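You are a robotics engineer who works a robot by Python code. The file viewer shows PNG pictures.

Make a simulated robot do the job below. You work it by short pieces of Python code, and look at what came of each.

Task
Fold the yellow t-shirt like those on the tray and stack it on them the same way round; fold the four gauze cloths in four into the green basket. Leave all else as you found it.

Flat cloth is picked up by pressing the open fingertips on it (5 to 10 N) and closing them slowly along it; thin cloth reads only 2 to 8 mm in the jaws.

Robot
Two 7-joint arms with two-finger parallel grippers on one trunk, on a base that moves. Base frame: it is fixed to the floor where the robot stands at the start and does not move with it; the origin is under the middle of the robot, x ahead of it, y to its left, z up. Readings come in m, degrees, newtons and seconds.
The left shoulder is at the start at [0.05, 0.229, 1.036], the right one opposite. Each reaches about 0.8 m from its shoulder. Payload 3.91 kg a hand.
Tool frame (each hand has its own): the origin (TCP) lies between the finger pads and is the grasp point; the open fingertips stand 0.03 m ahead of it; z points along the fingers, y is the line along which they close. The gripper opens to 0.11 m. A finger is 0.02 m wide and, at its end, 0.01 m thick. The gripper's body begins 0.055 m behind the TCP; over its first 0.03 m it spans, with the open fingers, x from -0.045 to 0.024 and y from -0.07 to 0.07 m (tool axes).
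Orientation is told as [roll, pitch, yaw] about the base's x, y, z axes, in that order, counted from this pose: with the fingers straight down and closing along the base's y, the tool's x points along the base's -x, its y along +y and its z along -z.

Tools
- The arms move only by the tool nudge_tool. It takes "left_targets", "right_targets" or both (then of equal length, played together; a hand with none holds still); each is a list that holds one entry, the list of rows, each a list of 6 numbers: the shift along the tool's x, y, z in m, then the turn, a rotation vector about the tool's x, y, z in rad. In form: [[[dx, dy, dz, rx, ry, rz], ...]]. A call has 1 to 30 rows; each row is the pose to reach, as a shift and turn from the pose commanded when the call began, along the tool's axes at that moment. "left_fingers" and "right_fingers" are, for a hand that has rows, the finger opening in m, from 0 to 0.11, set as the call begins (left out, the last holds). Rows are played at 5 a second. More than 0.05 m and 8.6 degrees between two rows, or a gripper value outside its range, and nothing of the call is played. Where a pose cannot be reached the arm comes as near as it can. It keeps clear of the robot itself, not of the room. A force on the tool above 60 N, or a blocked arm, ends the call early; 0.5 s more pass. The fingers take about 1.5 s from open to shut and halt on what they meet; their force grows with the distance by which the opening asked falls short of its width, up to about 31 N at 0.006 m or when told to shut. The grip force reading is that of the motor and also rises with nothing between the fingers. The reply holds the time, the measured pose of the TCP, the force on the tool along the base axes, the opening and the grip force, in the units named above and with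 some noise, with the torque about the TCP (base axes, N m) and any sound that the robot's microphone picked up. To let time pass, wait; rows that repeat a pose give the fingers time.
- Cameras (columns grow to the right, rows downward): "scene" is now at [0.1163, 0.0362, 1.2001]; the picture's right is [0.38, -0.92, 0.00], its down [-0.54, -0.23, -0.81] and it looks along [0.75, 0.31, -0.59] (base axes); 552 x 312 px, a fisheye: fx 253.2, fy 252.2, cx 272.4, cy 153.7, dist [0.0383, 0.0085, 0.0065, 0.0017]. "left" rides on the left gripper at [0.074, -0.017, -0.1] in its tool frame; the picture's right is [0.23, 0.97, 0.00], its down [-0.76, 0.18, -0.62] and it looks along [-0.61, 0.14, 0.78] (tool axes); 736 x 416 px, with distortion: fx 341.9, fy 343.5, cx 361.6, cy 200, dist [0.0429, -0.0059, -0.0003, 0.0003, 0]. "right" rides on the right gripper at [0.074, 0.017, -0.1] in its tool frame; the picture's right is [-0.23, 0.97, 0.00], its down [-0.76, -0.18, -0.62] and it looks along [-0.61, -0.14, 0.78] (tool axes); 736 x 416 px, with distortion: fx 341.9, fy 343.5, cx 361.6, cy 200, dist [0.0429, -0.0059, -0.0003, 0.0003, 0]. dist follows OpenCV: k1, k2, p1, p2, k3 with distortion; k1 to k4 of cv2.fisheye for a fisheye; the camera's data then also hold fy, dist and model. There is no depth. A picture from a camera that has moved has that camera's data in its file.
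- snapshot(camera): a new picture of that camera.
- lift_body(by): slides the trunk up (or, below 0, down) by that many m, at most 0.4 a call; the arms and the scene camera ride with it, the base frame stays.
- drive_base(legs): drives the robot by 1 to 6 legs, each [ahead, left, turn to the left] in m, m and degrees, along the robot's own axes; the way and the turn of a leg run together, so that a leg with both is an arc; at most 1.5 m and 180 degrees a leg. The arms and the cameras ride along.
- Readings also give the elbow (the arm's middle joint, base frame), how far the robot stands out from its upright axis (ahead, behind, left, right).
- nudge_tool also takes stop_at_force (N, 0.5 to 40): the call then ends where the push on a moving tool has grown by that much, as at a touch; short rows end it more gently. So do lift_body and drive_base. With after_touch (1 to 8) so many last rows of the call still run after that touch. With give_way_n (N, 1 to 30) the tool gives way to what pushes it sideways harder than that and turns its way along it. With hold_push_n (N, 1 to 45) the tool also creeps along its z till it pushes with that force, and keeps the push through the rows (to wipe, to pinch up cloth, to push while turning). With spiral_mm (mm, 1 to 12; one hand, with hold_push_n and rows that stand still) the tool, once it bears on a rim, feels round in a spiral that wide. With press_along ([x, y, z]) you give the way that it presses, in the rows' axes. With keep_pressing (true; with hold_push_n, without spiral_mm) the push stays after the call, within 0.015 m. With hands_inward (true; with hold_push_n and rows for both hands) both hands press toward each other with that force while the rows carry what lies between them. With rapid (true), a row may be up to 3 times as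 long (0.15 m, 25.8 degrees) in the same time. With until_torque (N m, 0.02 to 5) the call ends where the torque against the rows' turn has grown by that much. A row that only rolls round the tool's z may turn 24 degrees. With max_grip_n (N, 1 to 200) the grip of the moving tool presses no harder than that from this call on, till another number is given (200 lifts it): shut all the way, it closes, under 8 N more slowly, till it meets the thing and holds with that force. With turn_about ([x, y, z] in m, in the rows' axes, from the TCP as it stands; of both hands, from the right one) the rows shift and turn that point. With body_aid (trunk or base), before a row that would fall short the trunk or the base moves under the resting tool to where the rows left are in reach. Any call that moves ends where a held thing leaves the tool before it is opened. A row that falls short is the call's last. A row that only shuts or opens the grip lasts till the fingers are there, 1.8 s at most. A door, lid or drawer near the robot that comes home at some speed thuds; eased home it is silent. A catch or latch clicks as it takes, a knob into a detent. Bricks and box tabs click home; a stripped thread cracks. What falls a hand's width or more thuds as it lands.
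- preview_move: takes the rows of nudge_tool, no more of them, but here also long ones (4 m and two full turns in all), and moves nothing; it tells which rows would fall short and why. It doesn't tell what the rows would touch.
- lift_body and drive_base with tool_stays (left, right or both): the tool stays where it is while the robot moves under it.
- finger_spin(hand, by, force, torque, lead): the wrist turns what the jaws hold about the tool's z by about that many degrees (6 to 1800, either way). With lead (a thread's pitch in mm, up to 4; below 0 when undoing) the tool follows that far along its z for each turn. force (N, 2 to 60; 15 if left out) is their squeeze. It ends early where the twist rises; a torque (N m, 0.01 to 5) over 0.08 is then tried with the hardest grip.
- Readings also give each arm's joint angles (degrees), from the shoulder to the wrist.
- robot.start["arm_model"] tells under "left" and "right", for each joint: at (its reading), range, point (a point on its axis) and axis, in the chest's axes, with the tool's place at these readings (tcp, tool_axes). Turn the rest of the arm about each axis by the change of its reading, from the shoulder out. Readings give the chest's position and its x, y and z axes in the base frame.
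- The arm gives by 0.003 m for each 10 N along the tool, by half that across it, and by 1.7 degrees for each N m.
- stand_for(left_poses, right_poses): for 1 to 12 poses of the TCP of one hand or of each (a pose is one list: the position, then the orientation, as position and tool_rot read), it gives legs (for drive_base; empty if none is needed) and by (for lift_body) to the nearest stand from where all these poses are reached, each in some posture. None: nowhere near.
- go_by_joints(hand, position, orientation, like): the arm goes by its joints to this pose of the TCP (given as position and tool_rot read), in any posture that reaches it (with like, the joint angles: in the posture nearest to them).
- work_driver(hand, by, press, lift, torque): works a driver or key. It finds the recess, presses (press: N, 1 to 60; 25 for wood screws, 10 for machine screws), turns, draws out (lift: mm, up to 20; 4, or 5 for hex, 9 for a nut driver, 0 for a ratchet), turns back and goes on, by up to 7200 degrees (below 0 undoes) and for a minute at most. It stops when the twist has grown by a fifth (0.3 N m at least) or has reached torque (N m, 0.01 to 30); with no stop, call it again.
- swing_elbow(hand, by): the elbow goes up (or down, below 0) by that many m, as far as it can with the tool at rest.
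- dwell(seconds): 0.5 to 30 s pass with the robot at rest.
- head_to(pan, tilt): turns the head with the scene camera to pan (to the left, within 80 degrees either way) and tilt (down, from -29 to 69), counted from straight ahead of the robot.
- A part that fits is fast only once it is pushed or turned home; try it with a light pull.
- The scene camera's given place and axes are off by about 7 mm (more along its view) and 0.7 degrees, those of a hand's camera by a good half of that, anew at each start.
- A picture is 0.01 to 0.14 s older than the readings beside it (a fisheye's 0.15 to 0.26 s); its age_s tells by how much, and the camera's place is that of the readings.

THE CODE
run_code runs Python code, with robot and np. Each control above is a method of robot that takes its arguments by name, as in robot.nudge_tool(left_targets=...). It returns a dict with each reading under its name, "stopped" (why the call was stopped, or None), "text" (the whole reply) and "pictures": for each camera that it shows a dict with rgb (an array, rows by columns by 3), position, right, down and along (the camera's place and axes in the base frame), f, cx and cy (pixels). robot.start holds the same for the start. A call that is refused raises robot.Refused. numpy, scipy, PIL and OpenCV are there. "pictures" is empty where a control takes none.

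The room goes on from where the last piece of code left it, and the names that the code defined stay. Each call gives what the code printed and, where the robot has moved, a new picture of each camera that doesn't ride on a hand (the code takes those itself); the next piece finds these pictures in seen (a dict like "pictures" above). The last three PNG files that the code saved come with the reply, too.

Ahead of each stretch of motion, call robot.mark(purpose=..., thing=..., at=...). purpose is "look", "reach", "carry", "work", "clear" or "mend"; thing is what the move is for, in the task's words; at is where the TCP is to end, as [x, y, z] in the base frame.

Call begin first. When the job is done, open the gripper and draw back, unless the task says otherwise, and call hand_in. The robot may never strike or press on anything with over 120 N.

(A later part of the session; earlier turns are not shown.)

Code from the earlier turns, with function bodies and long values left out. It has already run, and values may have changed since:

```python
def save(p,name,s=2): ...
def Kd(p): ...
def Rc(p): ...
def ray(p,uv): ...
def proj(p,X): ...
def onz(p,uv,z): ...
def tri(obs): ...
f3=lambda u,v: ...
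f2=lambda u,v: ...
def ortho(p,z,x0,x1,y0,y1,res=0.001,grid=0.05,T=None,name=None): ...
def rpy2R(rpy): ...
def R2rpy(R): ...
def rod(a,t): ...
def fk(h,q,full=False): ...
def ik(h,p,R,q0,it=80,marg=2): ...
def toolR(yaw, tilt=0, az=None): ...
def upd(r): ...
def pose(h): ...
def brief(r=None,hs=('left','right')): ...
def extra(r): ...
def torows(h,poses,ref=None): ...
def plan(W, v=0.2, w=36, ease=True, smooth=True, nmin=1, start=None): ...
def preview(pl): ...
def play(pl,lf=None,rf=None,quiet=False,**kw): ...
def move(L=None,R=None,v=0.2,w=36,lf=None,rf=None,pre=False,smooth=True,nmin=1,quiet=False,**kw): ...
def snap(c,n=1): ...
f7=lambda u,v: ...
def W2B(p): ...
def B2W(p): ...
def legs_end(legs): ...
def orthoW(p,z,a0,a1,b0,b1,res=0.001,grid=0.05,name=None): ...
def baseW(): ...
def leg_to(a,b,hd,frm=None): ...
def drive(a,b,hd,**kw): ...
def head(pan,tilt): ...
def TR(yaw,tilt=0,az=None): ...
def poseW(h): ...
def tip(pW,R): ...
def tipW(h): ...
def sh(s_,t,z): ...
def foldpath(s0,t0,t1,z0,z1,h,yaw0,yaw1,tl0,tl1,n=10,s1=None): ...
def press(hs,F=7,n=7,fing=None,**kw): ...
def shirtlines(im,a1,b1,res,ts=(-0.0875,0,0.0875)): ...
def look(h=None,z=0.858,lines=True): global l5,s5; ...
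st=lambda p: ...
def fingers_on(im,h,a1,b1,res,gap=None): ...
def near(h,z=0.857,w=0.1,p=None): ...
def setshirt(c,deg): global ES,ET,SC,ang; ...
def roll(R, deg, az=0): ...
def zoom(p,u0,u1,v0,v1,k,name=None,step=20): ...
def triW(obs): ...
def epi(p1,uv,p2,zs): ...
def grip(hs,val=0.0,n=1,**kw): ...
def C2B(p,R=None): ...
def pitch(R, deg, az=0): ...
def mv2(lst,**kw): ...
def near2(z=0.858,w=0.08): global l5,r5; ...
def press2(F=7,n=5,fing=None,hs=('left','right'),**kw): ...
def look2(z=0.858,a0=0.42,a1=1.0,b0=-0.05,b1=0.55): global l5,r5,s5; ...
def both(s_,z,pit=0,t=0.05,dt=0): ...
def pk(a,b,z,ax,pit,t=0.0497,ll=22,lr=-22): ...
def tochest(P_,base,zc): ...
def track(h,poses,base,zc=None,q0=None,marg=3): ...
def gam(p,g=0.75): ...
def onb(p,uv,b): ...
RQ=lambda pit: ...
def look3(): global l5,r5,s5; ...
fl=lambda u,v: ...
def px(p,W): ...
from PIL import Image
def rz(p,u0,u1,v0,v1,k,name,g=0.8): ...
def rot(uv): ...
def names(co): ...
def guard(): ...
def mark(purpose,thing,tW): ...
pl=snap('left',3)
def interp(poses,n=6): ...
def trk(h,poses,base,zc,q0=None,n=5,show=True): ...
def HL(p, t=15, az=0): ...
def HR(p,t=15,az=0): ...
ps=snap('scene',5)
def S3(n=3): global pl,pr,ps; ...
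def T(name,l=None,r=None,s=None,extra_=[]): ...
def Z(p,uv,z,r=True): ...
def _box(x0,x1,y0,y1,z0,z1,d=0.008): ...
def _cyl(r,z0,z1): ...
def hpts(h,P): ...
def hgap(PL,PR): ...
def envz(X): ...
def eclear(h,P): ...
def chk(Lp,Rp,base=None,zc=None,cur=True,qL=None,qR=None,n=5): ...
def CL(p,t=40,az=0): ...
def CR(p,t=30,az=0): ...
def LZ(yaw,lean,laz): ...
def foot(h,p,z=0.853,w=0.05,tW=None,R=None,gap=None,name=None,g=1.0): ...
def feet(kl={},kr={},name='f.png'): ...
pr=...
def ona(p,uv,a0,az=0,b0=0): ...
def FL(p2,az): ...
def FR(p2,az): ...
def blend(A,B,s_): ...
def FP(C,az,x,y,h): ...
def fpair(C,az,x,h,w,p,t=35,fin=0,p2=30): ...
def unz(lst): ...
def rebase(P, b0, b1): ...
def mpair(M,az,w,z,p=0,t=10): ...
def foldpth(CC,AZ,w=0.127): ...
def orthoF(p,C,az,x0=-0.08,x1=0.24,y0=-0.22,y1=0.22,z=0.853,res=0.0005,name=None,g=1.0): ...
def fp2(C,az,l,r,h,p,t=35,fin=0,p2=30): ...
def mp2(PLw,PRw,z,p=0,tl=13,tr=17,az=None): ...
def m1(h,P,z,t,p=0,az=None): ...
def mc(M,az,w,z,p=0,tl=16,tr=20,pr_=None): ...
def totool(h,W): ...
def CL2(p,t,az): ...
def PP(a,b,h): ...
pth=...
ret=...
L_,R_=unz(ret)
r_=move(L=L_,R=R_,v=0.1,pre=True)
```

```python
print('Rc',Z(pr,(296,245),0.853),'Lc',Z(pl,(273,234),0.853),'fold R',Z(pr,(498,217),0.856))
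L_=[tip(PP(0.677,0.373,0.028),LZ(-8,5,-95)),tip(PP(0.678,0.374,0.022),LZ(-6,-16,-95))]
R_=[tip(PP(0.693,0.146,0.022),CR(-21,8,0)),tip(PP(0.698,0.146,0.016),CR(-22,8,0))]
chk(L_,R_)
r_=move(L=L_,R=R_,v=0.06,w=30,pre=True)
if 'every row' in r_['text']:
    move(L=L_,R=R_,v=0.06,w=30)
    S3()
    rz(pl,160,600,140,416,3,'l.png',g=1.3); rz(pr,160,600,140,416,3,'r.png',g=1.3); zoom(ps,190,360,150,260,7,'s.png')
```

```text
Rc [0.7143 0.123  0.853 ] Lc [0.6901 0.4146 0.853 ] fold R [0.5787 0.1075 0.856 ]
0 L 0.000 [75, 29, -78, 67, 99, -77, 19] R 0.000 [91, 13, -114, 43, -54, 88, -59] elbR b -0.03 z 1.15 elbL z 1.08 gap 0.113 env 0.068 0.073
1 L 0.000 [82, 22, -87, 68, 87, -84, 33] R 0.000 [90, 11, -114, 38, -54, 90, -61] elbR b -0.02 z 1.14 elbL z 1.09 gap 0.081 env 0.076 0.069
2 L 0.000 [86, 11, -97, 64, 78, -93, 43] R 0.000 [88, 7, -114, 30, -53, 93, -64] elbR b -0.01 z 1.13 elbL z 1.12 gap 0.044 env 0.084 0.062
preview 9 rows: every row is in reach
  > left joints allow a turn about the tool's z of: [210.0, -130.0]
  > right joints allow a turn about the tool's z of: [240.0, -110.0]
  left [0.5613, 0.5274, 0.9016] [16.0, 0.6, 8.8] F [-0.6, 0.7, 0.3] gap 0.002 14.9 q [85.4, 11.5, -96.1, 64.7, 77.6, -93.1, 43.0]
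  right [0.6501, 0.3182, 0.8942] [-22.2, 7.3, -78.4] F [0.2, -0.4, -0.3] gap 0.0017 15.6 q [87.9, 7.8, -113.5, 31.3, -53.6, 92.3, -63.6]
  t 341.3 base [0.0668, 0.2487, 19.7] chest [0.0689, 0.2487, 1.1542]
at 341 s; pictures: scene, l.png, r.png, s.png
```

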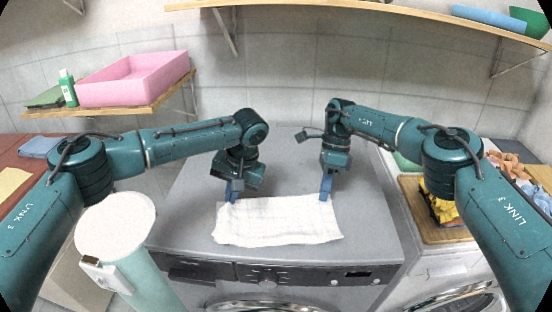

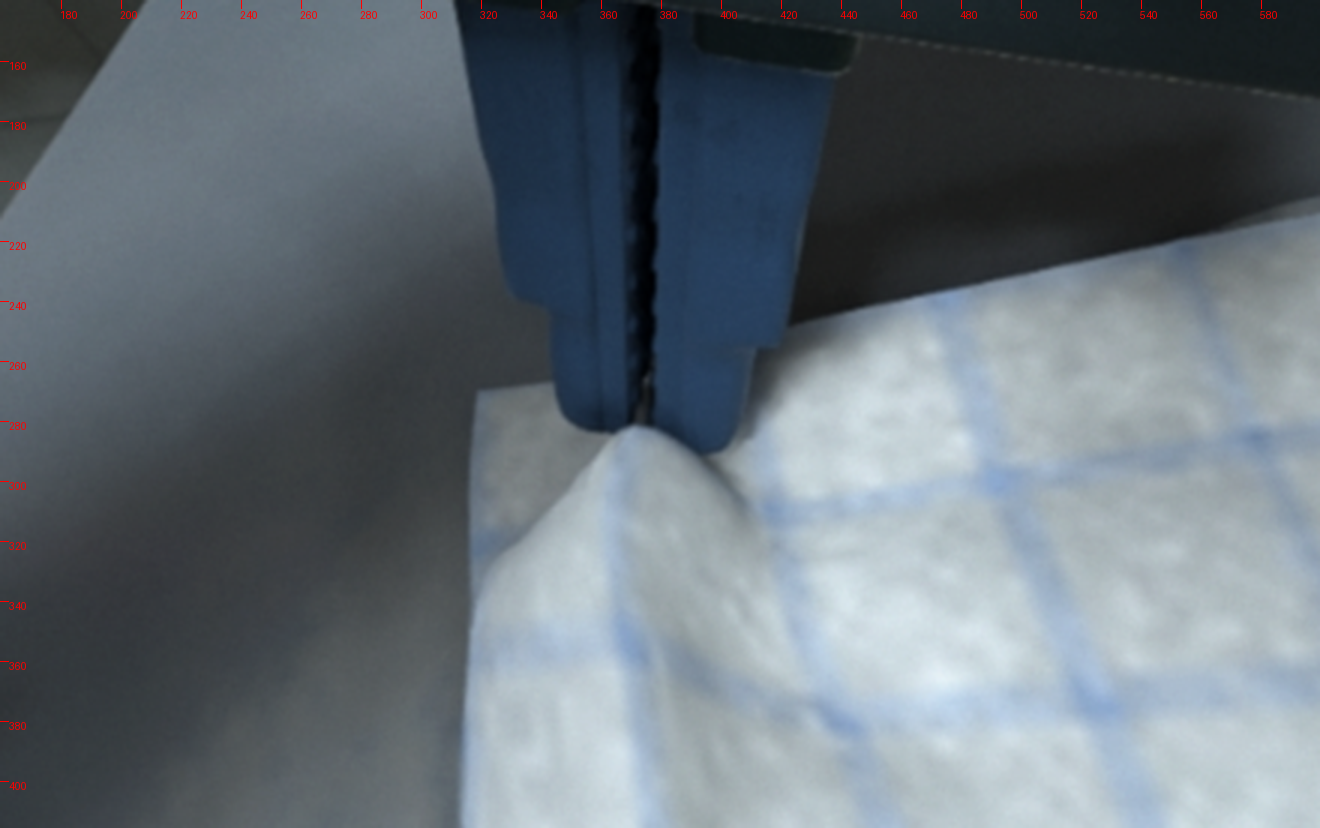

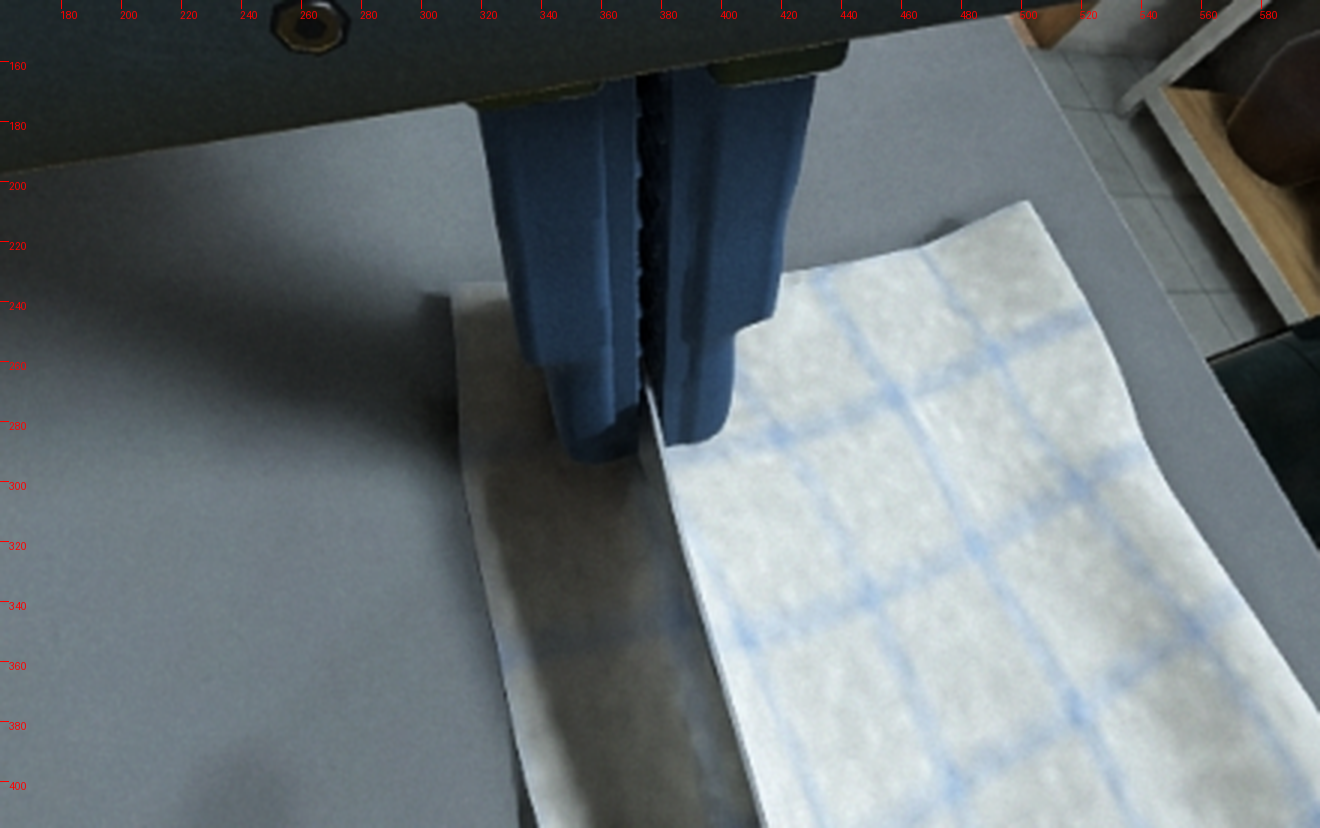

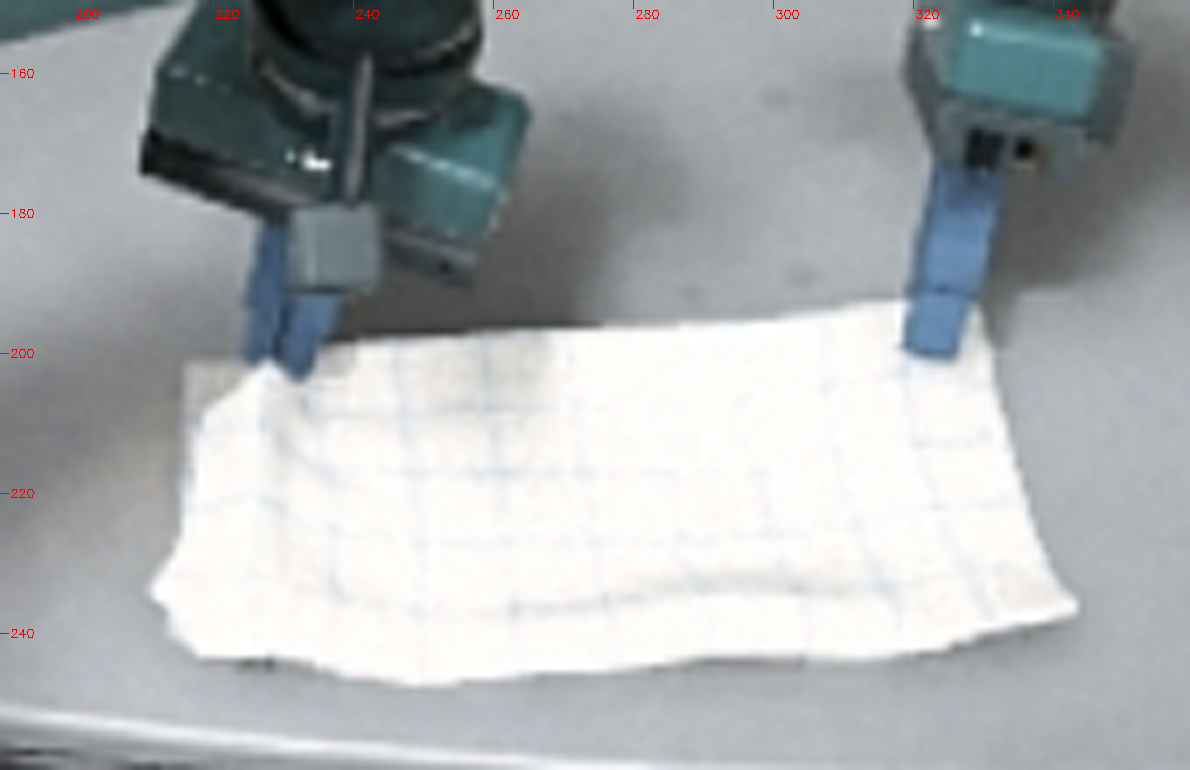

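```python
mark('clear','gauze cloth (white)',[0.62,0.30,0.97])
move(L=[pose('left')],R=[tip(PP(0.699,0.146,0.010),CR(-22,8,0))],lf=0.022,rf=0.016,nmin=3,quiet=True)
L_=[tip(PP(0.678,0.375,0.045),LZ(-6,-12,-95)),tip(PP(0.645,0.345,0.085),LZ(-4,8,-95))]
R_=[tip(PP(0.712,0.145,0.022),CR(-16,8,0)),tip(PP(0.715,0.125,0.06),LZ(-125,3,0))]
chk(L_,R_)
r_=move(L=L_,R=R_,v=0.08,pre=True)
if 'every row' in r_['text']:
    move(L=L_,R=R_,v=0.08)
    S3()
    rz(pl,160,600,140,416,3,'l.png',g=1.3); rz(pr,160,600,140,416,3,'r.png',g=1.3); orthoW(ps,0.855,0.52,0.80,0.05,0.48,res=0.0004,name='o.png')
```

```text
> left joints allow a turn about the tool's z of: [210.0, -130.0]
  > right joints allow a turn about the tool's z of: [240.0, -110.0]
0 L 0.000 [85, 11, -96, 64, 78, -93, 43] R 0.000 [87, 7, -114, 29, -54, 93, -65] elbR b 0.01 z 1.13 elbL z 1.13 gap 0.046 env 0.084 0.056
1 L 0.000 [87, 14, -93, 66, 80, -93, 42] R 0.000 [90, 10, -114, 37, -56, 86, -62] elbR b -0.01 z 1.13 elbL z 1.13 gap 0.048 env 0.090 0.060
2 L 0.000 [85, 24, -83, 79, 91, -89, 46] R 0.000 [106, 20, -125, 70, -67, 67, -8] elbR b -0.07 z 1.17 elbL z 1.13 gap 0.066 env 0.127 0.092
preview 8 rows: every row is in reach
  > left joints allow a turn about the tool's z of: [210.0, -120.0]
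  > right joints allow a turn about the tool's z of: [190.0, -160.0]
  left [0.5339, 0.5025, 0.9651] [-8.0, 0.4, 10.8] F [-0.4, 0.5, 0.4] gap 0.022 0.1 q [85.7, 24.8, -83.4, 79.8, 91.1, -88.5, 45.9]
  right [0.6587, 0.3031, 0.9407] [2.4, 2.1, -110.1] F [0.7, 0.5, 0.5] gap 0.0157 0.0 q [107.5, 19.6, -126.5, 70.9, -64.9, 66.1, -8.7]
  t 344.5 base [0.0668, 0.2487, 19.7] chest [0.0689, 0.2488, 1.1535]
at 344 s; pictures: scene, l.png, r.png, o.png
```

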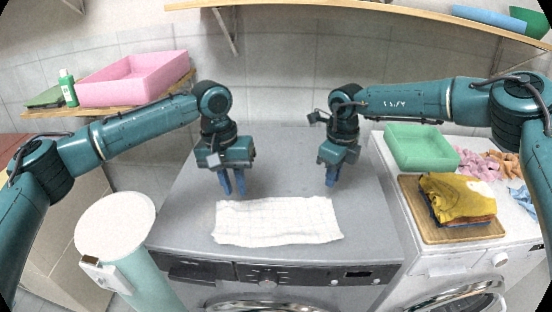

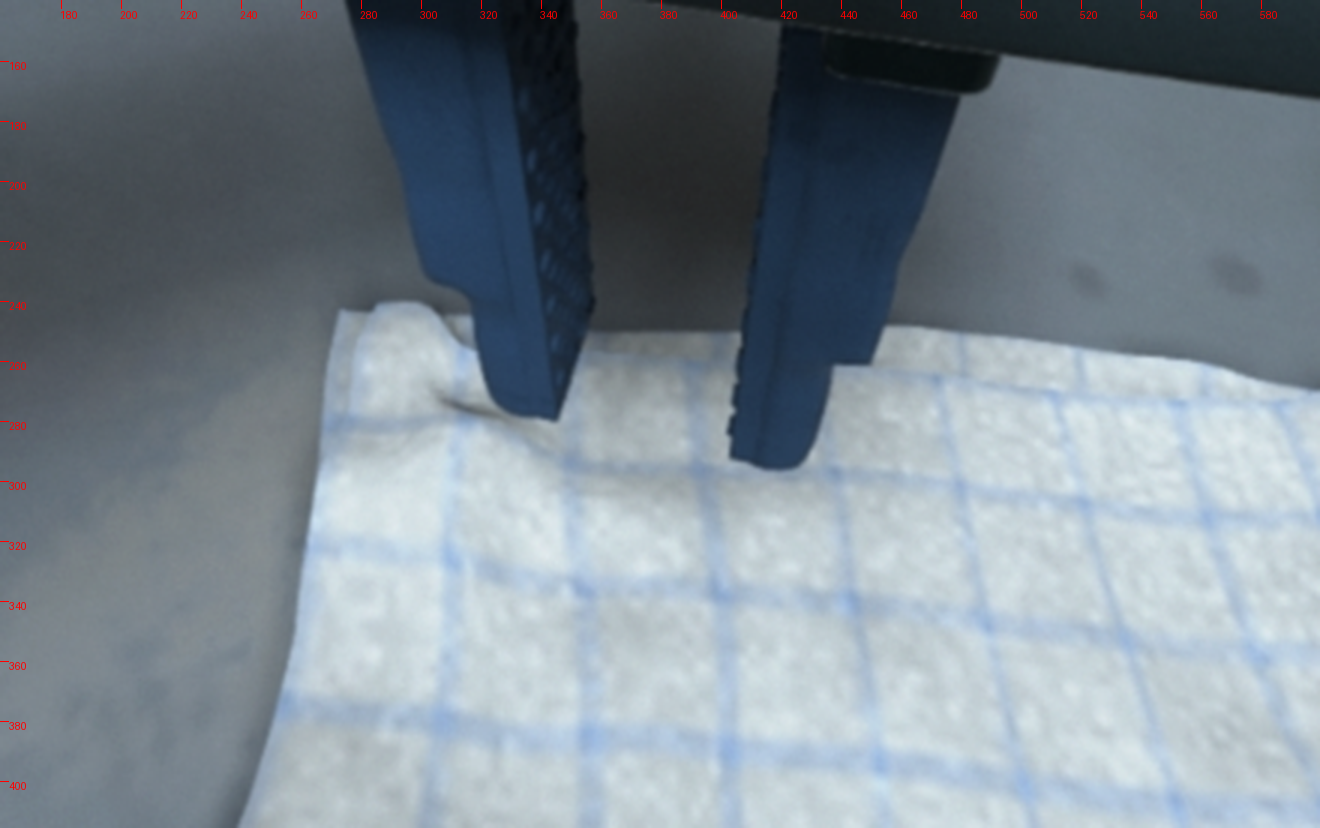

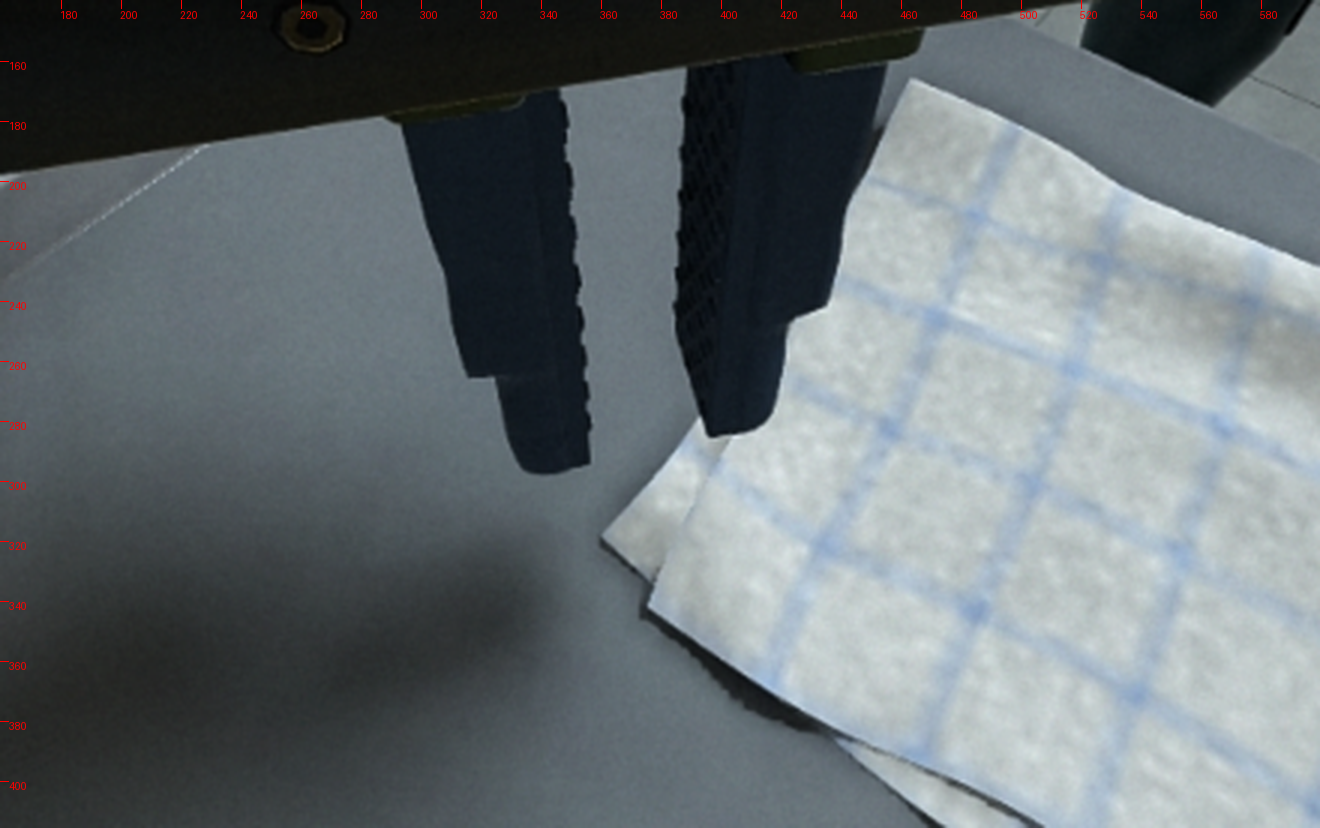

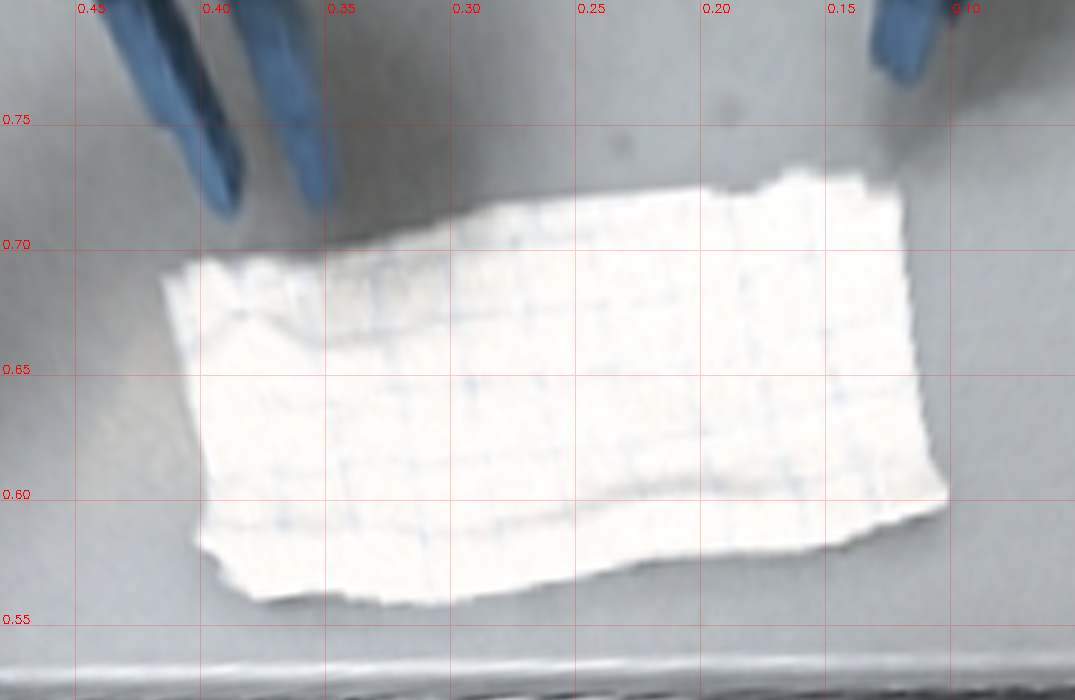

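```python
def PL_(a,b,z,az,t=3,p=0): return tip([a,b,z],pitch(TR(az-90,t),p,az))
def PR_(a,b,z,az,t=3,p=0): return tip([a,b,z],pitch(TR(az+90,t),p,az))
azp=97
L_=[PL_(0.605,0.24,0.93,azp,4),PL_(0.594,0.145,0.90,azp),PL_(0.598,0.136,0.872,azp)]
R_=[tip([0.712,0.135,0.905],TR(-158,2)),PR_(0.707,0.149,0.888,azp),PR_(0.704,0.151,0.872,azp)]
chk(L_,R_)
r_=move(L=L_,R=R_,v=0.13,pre=True)
if 'every row' in r_['text']:
    mark('reach','gauze cloth (white)',B2W(L_[-1][0]))
    move(L=L_,R=R_,v=0.13,lf=0.036,rf=0.038)
    S3(); feet(dict(g=1.4,z=0.856),dict(g=1.4,z=0.854))
    rz(pl,100,640,140,416,2,'l.png',g=1.3); rz(pr,100,640,140,416,2,'r.png',g=1.3)
```

```text
0 L 0.000 [86, 24, -83, 79, 91, -89, 46] R 0.000 [107, 20, -126, 70, -65, 66, -9] elbR b -0.06 z 1.23 elbL z 1.13 gap 0.097 env 0.159 0.140
1 L 0.000 [88, 9, -88, 83, 84, -90, 76] R 0.000 [106, 15, -129, 63, -58, 70, 20] elbR b -0.06 z 1.23 elbL z 1.14 gap 0.002 env 0.160 0.138
2 L 0.000 [85, -8, -90, 68, 83, -88, 78] R 0.000 [105, 12, -131, 62, -55, 69, 34] elbR b -0.04 z 1.22 elbL z 1.13 gap 0.005 env 0.133 0.121
3 L 0.000 [83, -10, -92, 64, 81, -85, 77] R 0.000 [103, 12, -131, 62, -56, 67, 35] elbR b -0.02 z 1.21 elbL z 1.11 gap 0.026 env 0.105 0.105
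preview 11 rows: every row is in reach
  > left joints allow a turn about the tool's z of: [250.0, -100.0]
  > right joints allow a turn about the tool's z of: [140.0, -210.0]
  left [0.543, 0.2835, 0.9011] [0.2, -3.1, 21.8] F [-0.5, 0.6, 0.4] gap 0.036 0.1 q [82.3, -10.0, -91.6, 64.2, 80.2, -86.0, 76.9]
  right [0.6431, 0.3259, 0.901] [0.0, -3.0, -158.1] F [0.2, 0.4, 0.1] gap 0.0377 0.1 q [100.4, 14.3, -124.0, 63.0, -63.2, 70.1, 37.8]
  t 347.1 base [0.0668, 0.2487, 19.7] chest [0.0691, 0.2487, 1.1527]
at 347 s; pictures: scene, f.png, l.png, r.png
```

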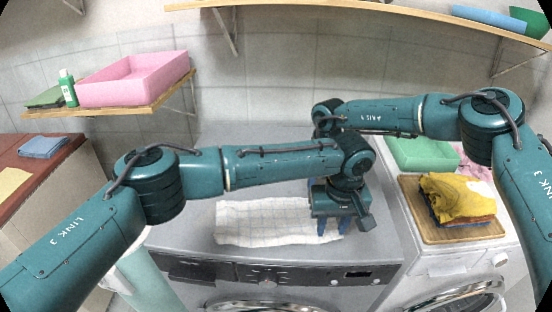

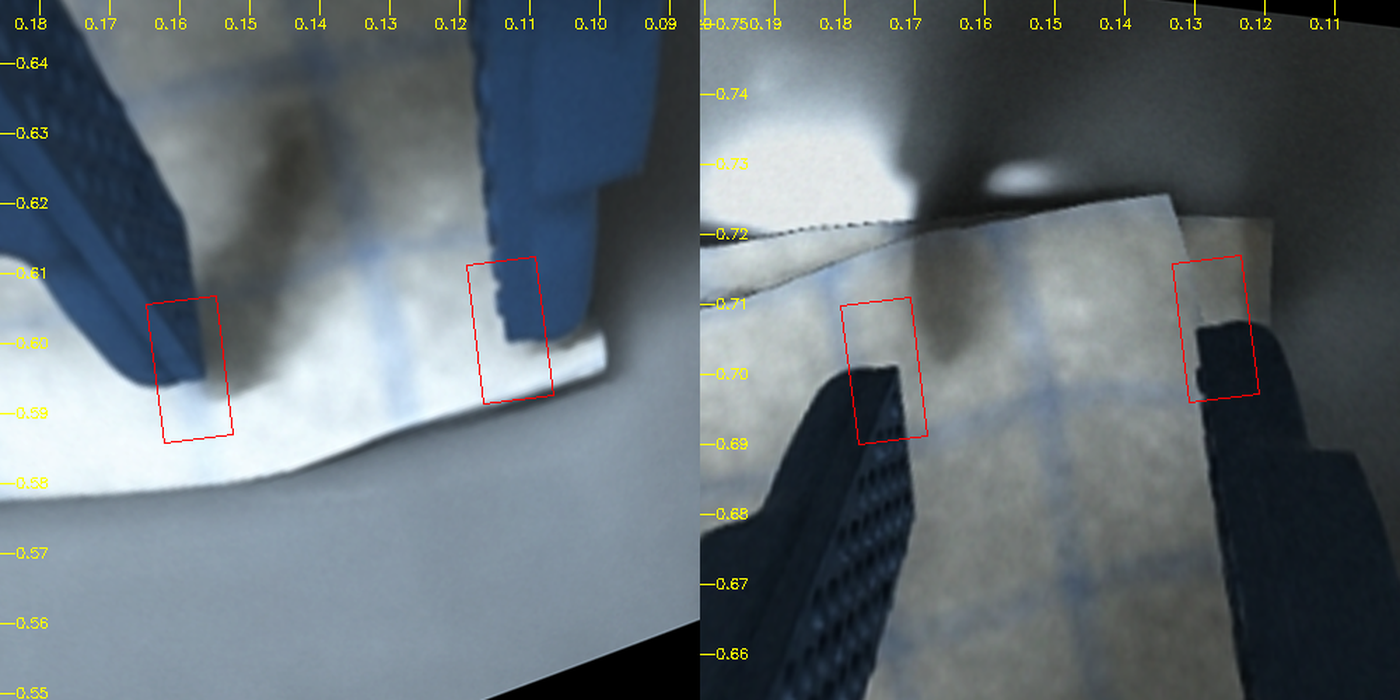

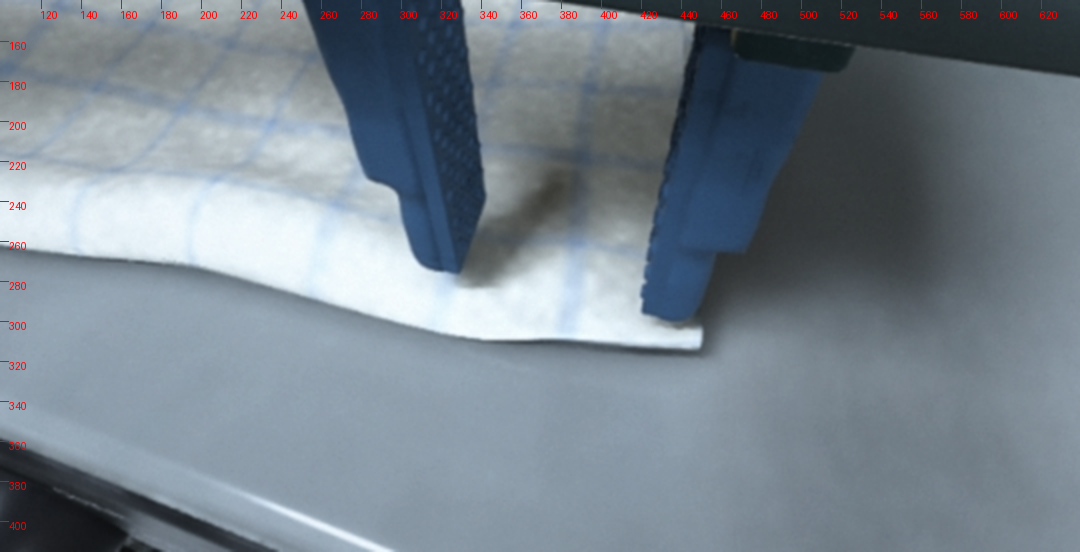

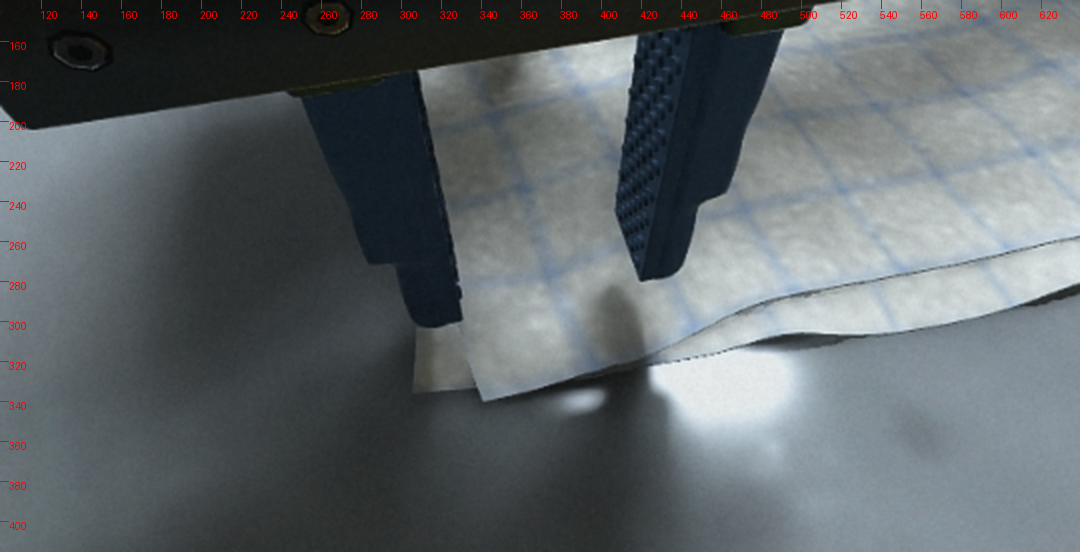

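```python
L_=[PL_(0.600,0.131,0.857,azp,2)]; R_=[PR_(0.707,0.149,0.855,azp,2)]
print(hgap(L_[0],R_[0]))
move(L=L_,R=R_,v=0.05,quiet=True)
press2(8,4)
press2(8,2,fing=0.0,max_grip_n=7.5)
S3()
rz(pl,200,560,160,400,3,'l.png',g=1.1); rz(pr,200,560,160,400,3,'r.png',g=0.9)
```

```text
0.023942620960728894
  > left joints allow a turn about the tool's z of: [240.0, -100.0]
  > right joints allow a turn about the tool's z of: [140.0, -210.0]
  left tip [0.5998 0.1313 0.8518] F [0.0, 1.3, 7.8] gap 0.036 0.0 t 349.1
  right tip [0.7073 0.1499 0.85  ] F [-0.2, -1.4, 8.0] gap 0.0377 0.1 t 349.1
  left tip [0.6006 0.1309 0.8519] F [1.2, 2.0, 8.0] gap 0.0043 7.7 t 352.2
  right tip [0.7056 0.1501 0.8504] F [-2.4, -1.5, 7.9] gap 0.0026 12.8 t 352.2
at 352 s; pictures: scene, l.png, r.png
```

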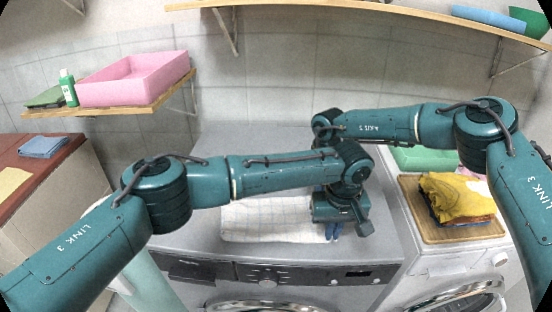

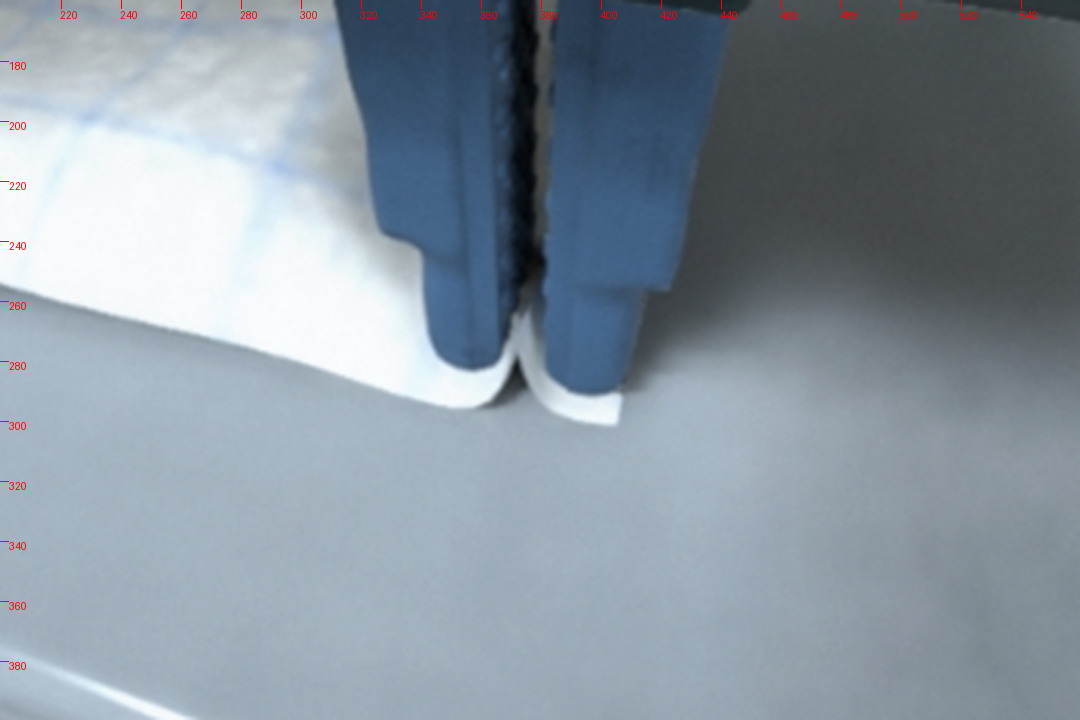

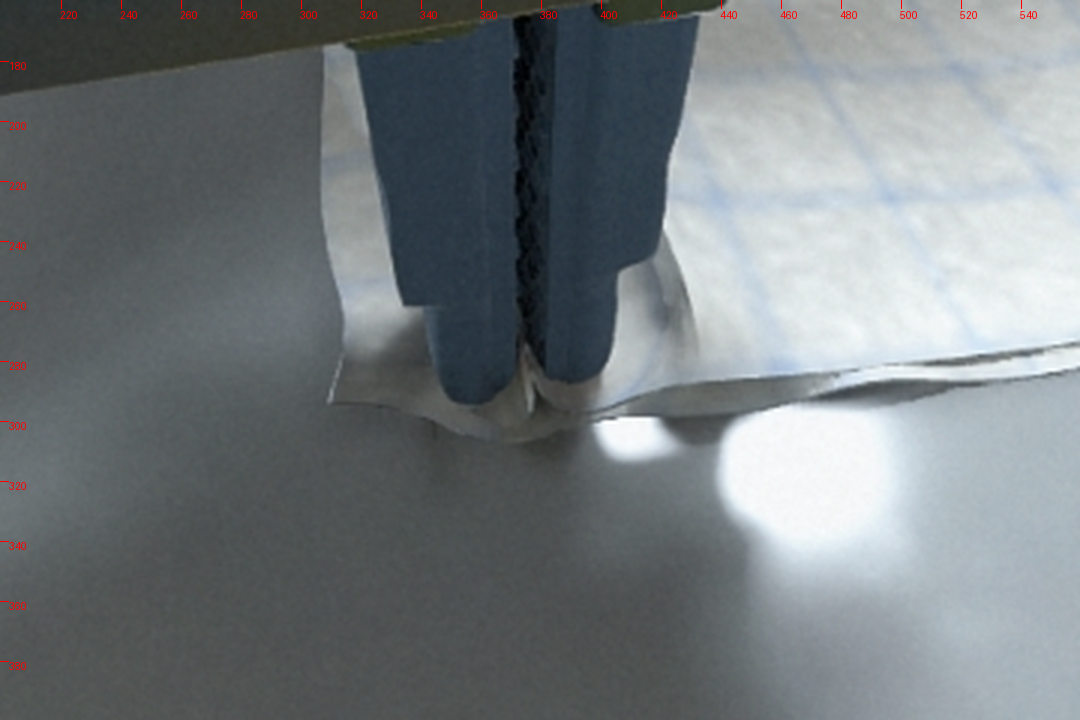

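```python
mark('mend','gauze cloth (white)',[0.708,0.146,0.895])
R_=[PR_(0.707,0.151,0.866,azp,2)]
move(R=R_,v=0.04,quiet=True)
R_=[PR_(0.709,0.147,0.868,azp,2)]
move(R=R_,rf=0.046,nmin=3,quiet=True)
pr0=pr; S3()
Image.fromarray(foot('right',pr,g=0.9,z=0.854)).resize((800,800),Image.LANCZOS).save('f.png')
rz(pr,240,500,200,400,5,'r.png',g=0.8)
print(Z(pr0,(310,293),0.853),Z(pr0,(310,293),0.86))
```

```text
> right joints allow a turn about the tool's z of: [140.0, -180.0]
  > right joints allow a turn about the tool's z of: [140.0, -180.0]
[0.7156 0.1226 0.853 ] [0.7195 0.1237 0.86  ]
at 354 s; pictures: scene, f.png, r.png
```

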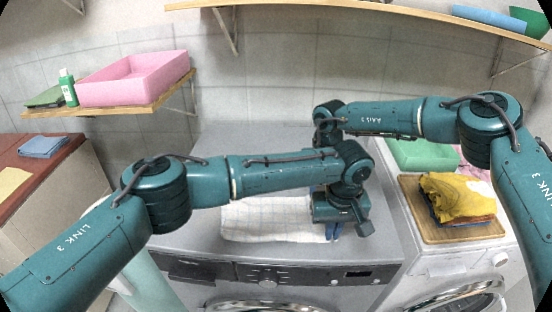

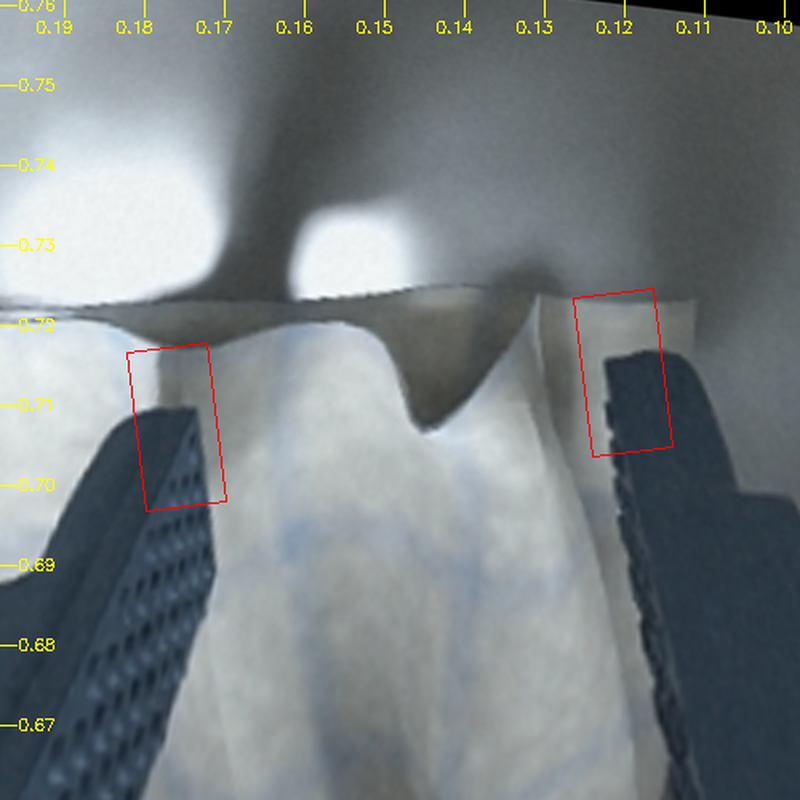

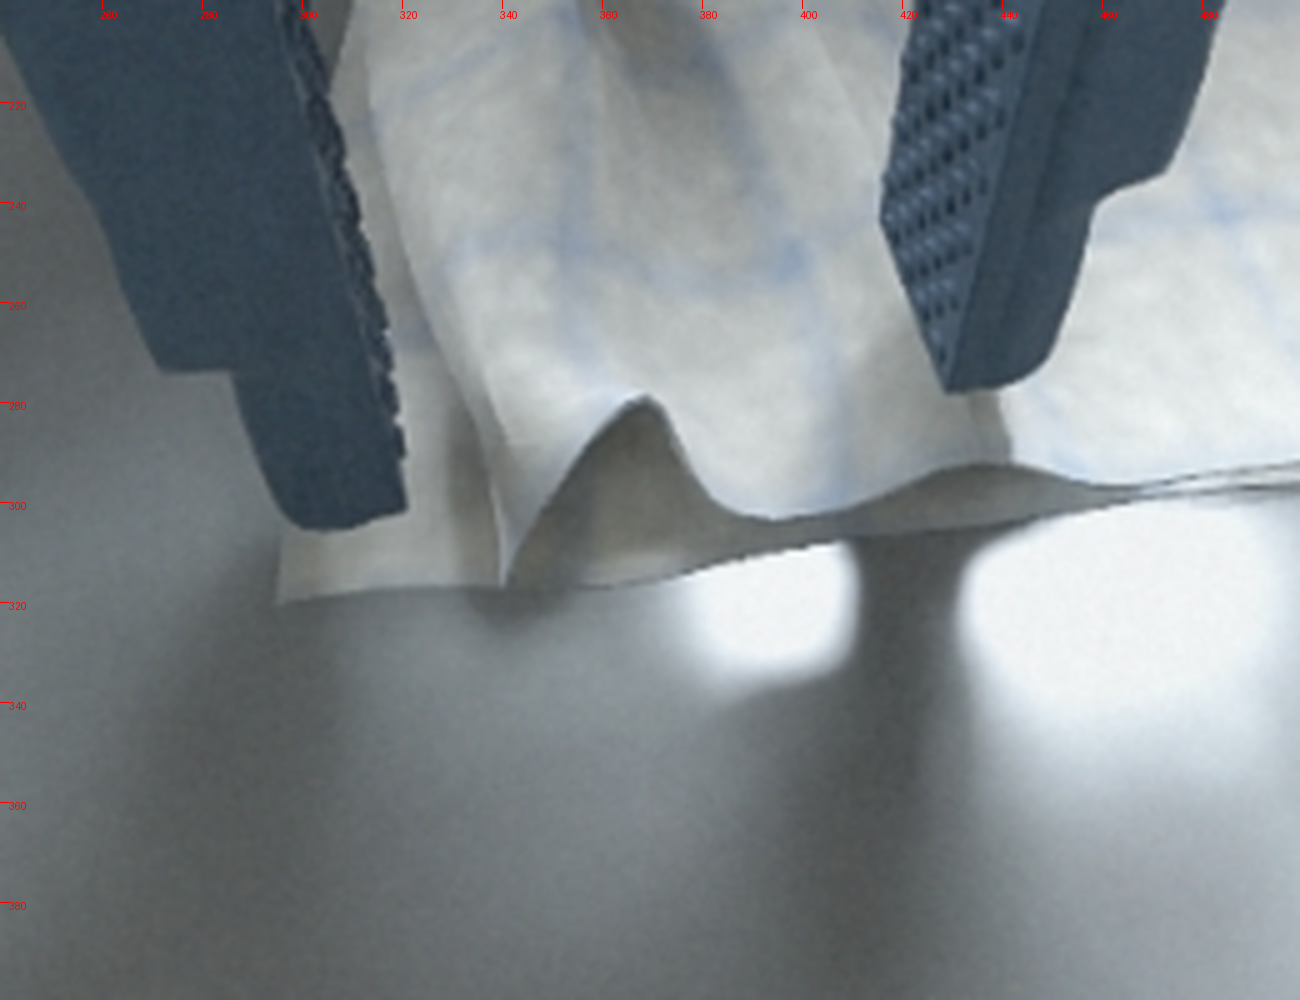

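```python
R_=[PR_(0.7095,0.1365,0.863,azp,2,2)]
move(R=R_,v=0.04,rf=0.041,quiet=True)
move(R=[PR_(0.7095,0.1365,0.853,azp,2,2)],v=0.04,quiet=True)
press('right',8,3)
pr=snap('right',2); Image.fromarray(foot('right',pr,g=0.9,z=0.852)).resize((800,800),Image.LANCZOS).save('f.png')
rz(pr,240,500,200,400,4,'r.png',g=0.8)
```

```text
> right joints allow a turn about the tool's z of: [140.0, -170.0]
  > right joints allow a turn about the tool's z of: [140.0, -210.0]
  > left_mean force: [0.48, 1.4, 7.81]
  > right_mean force: [-0.44, -0.22, 4.16]
  > right joints allow a turn about the tool's z of: [140.0, -210.0]
  right tip [0.7104 0.1359 0.8498] F [-1.6, -0.9, 10.0] gap 0.0409 0.4 t 356.6
at 357 s; pictures: scene, f.png, r.png
```

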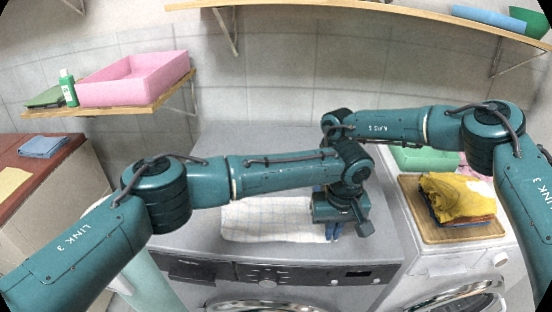

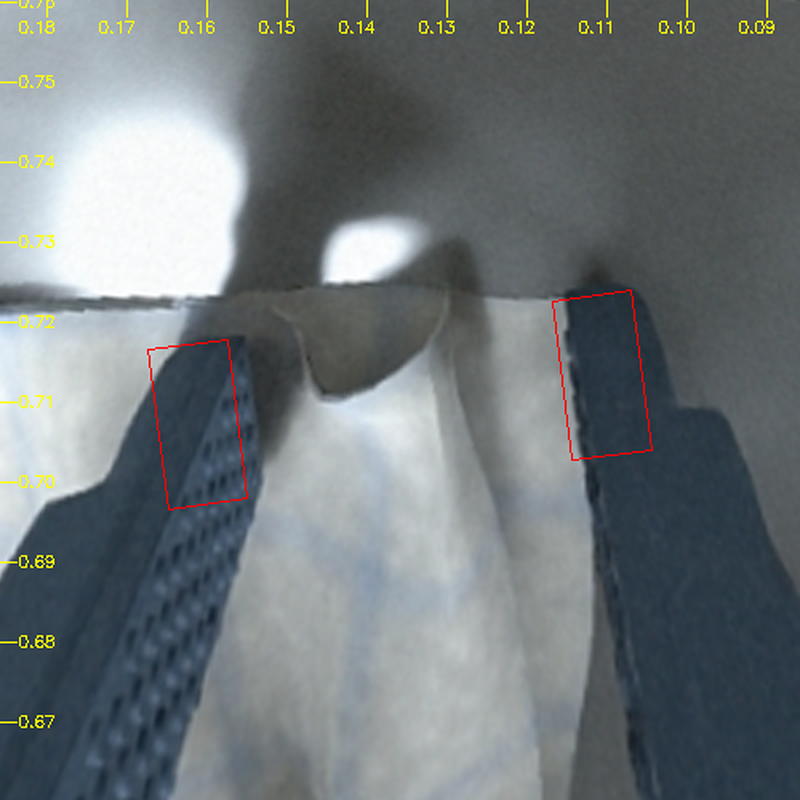

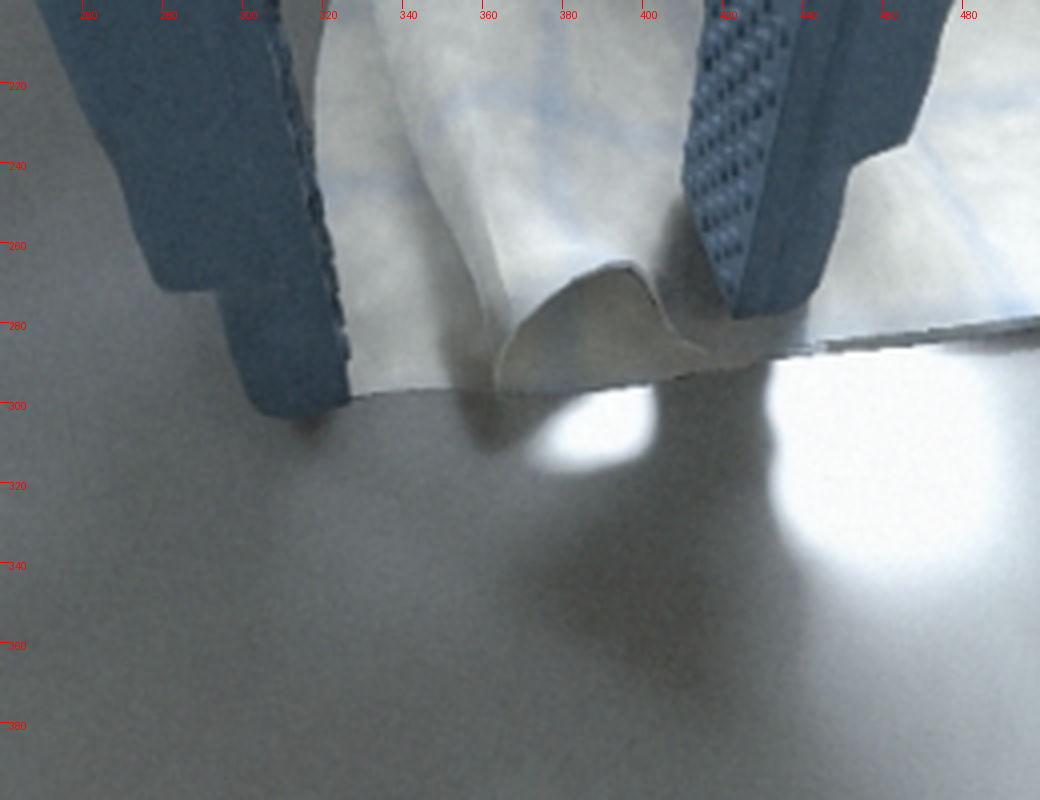

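```python
press('right',8,2,fing=0.018,max_grip_n=7.5)
pr=snap('right',2); rz(pr,240,500,200,400,4,'r.png',g=0.8)
```

```text
> left_mean force: [0.59, 1.38, 7.85]
  > right_mean force: [0.58, -0.39, 8.11]
  > right joints allow a turn about the tool's z of: [140.0, -210.0]
  right tip [0.7103 0.1368 0.8497] F [0.4, -0.4, 8.0] gap 0.0162 0.9 t 359.1
at 359 s; pictures: scene, r.png
```

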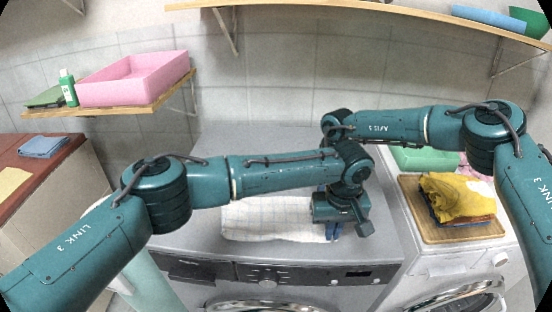

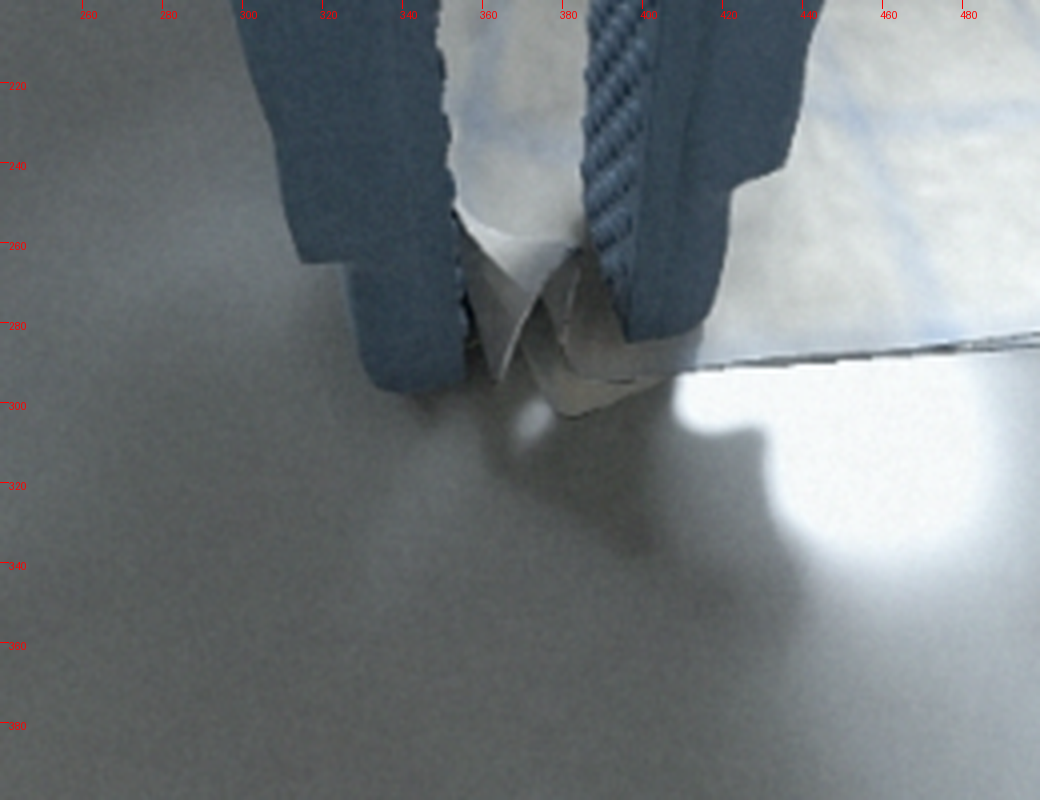

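```python
press('right',8,2,fing=0.0,max_grip_n=7.5)
pr=snap('right',2); rz(pr,240,500,200,400,4,'r.png',g=0.8)
```

```text
> left_mean force: [0.77, 1.24, 7.72]
  > right_mean force: [-0.12, 0.54, 8.3]
  > right joints allow a turn about the tool's z of: [140.0, -210.0]
  right tip [0.7103 0.1369 0.8498] F [-0.1, 0.5, 8.2] gap 0.0023 13.0 t 360.4
at 360 s; pictures: scene, r.png
```

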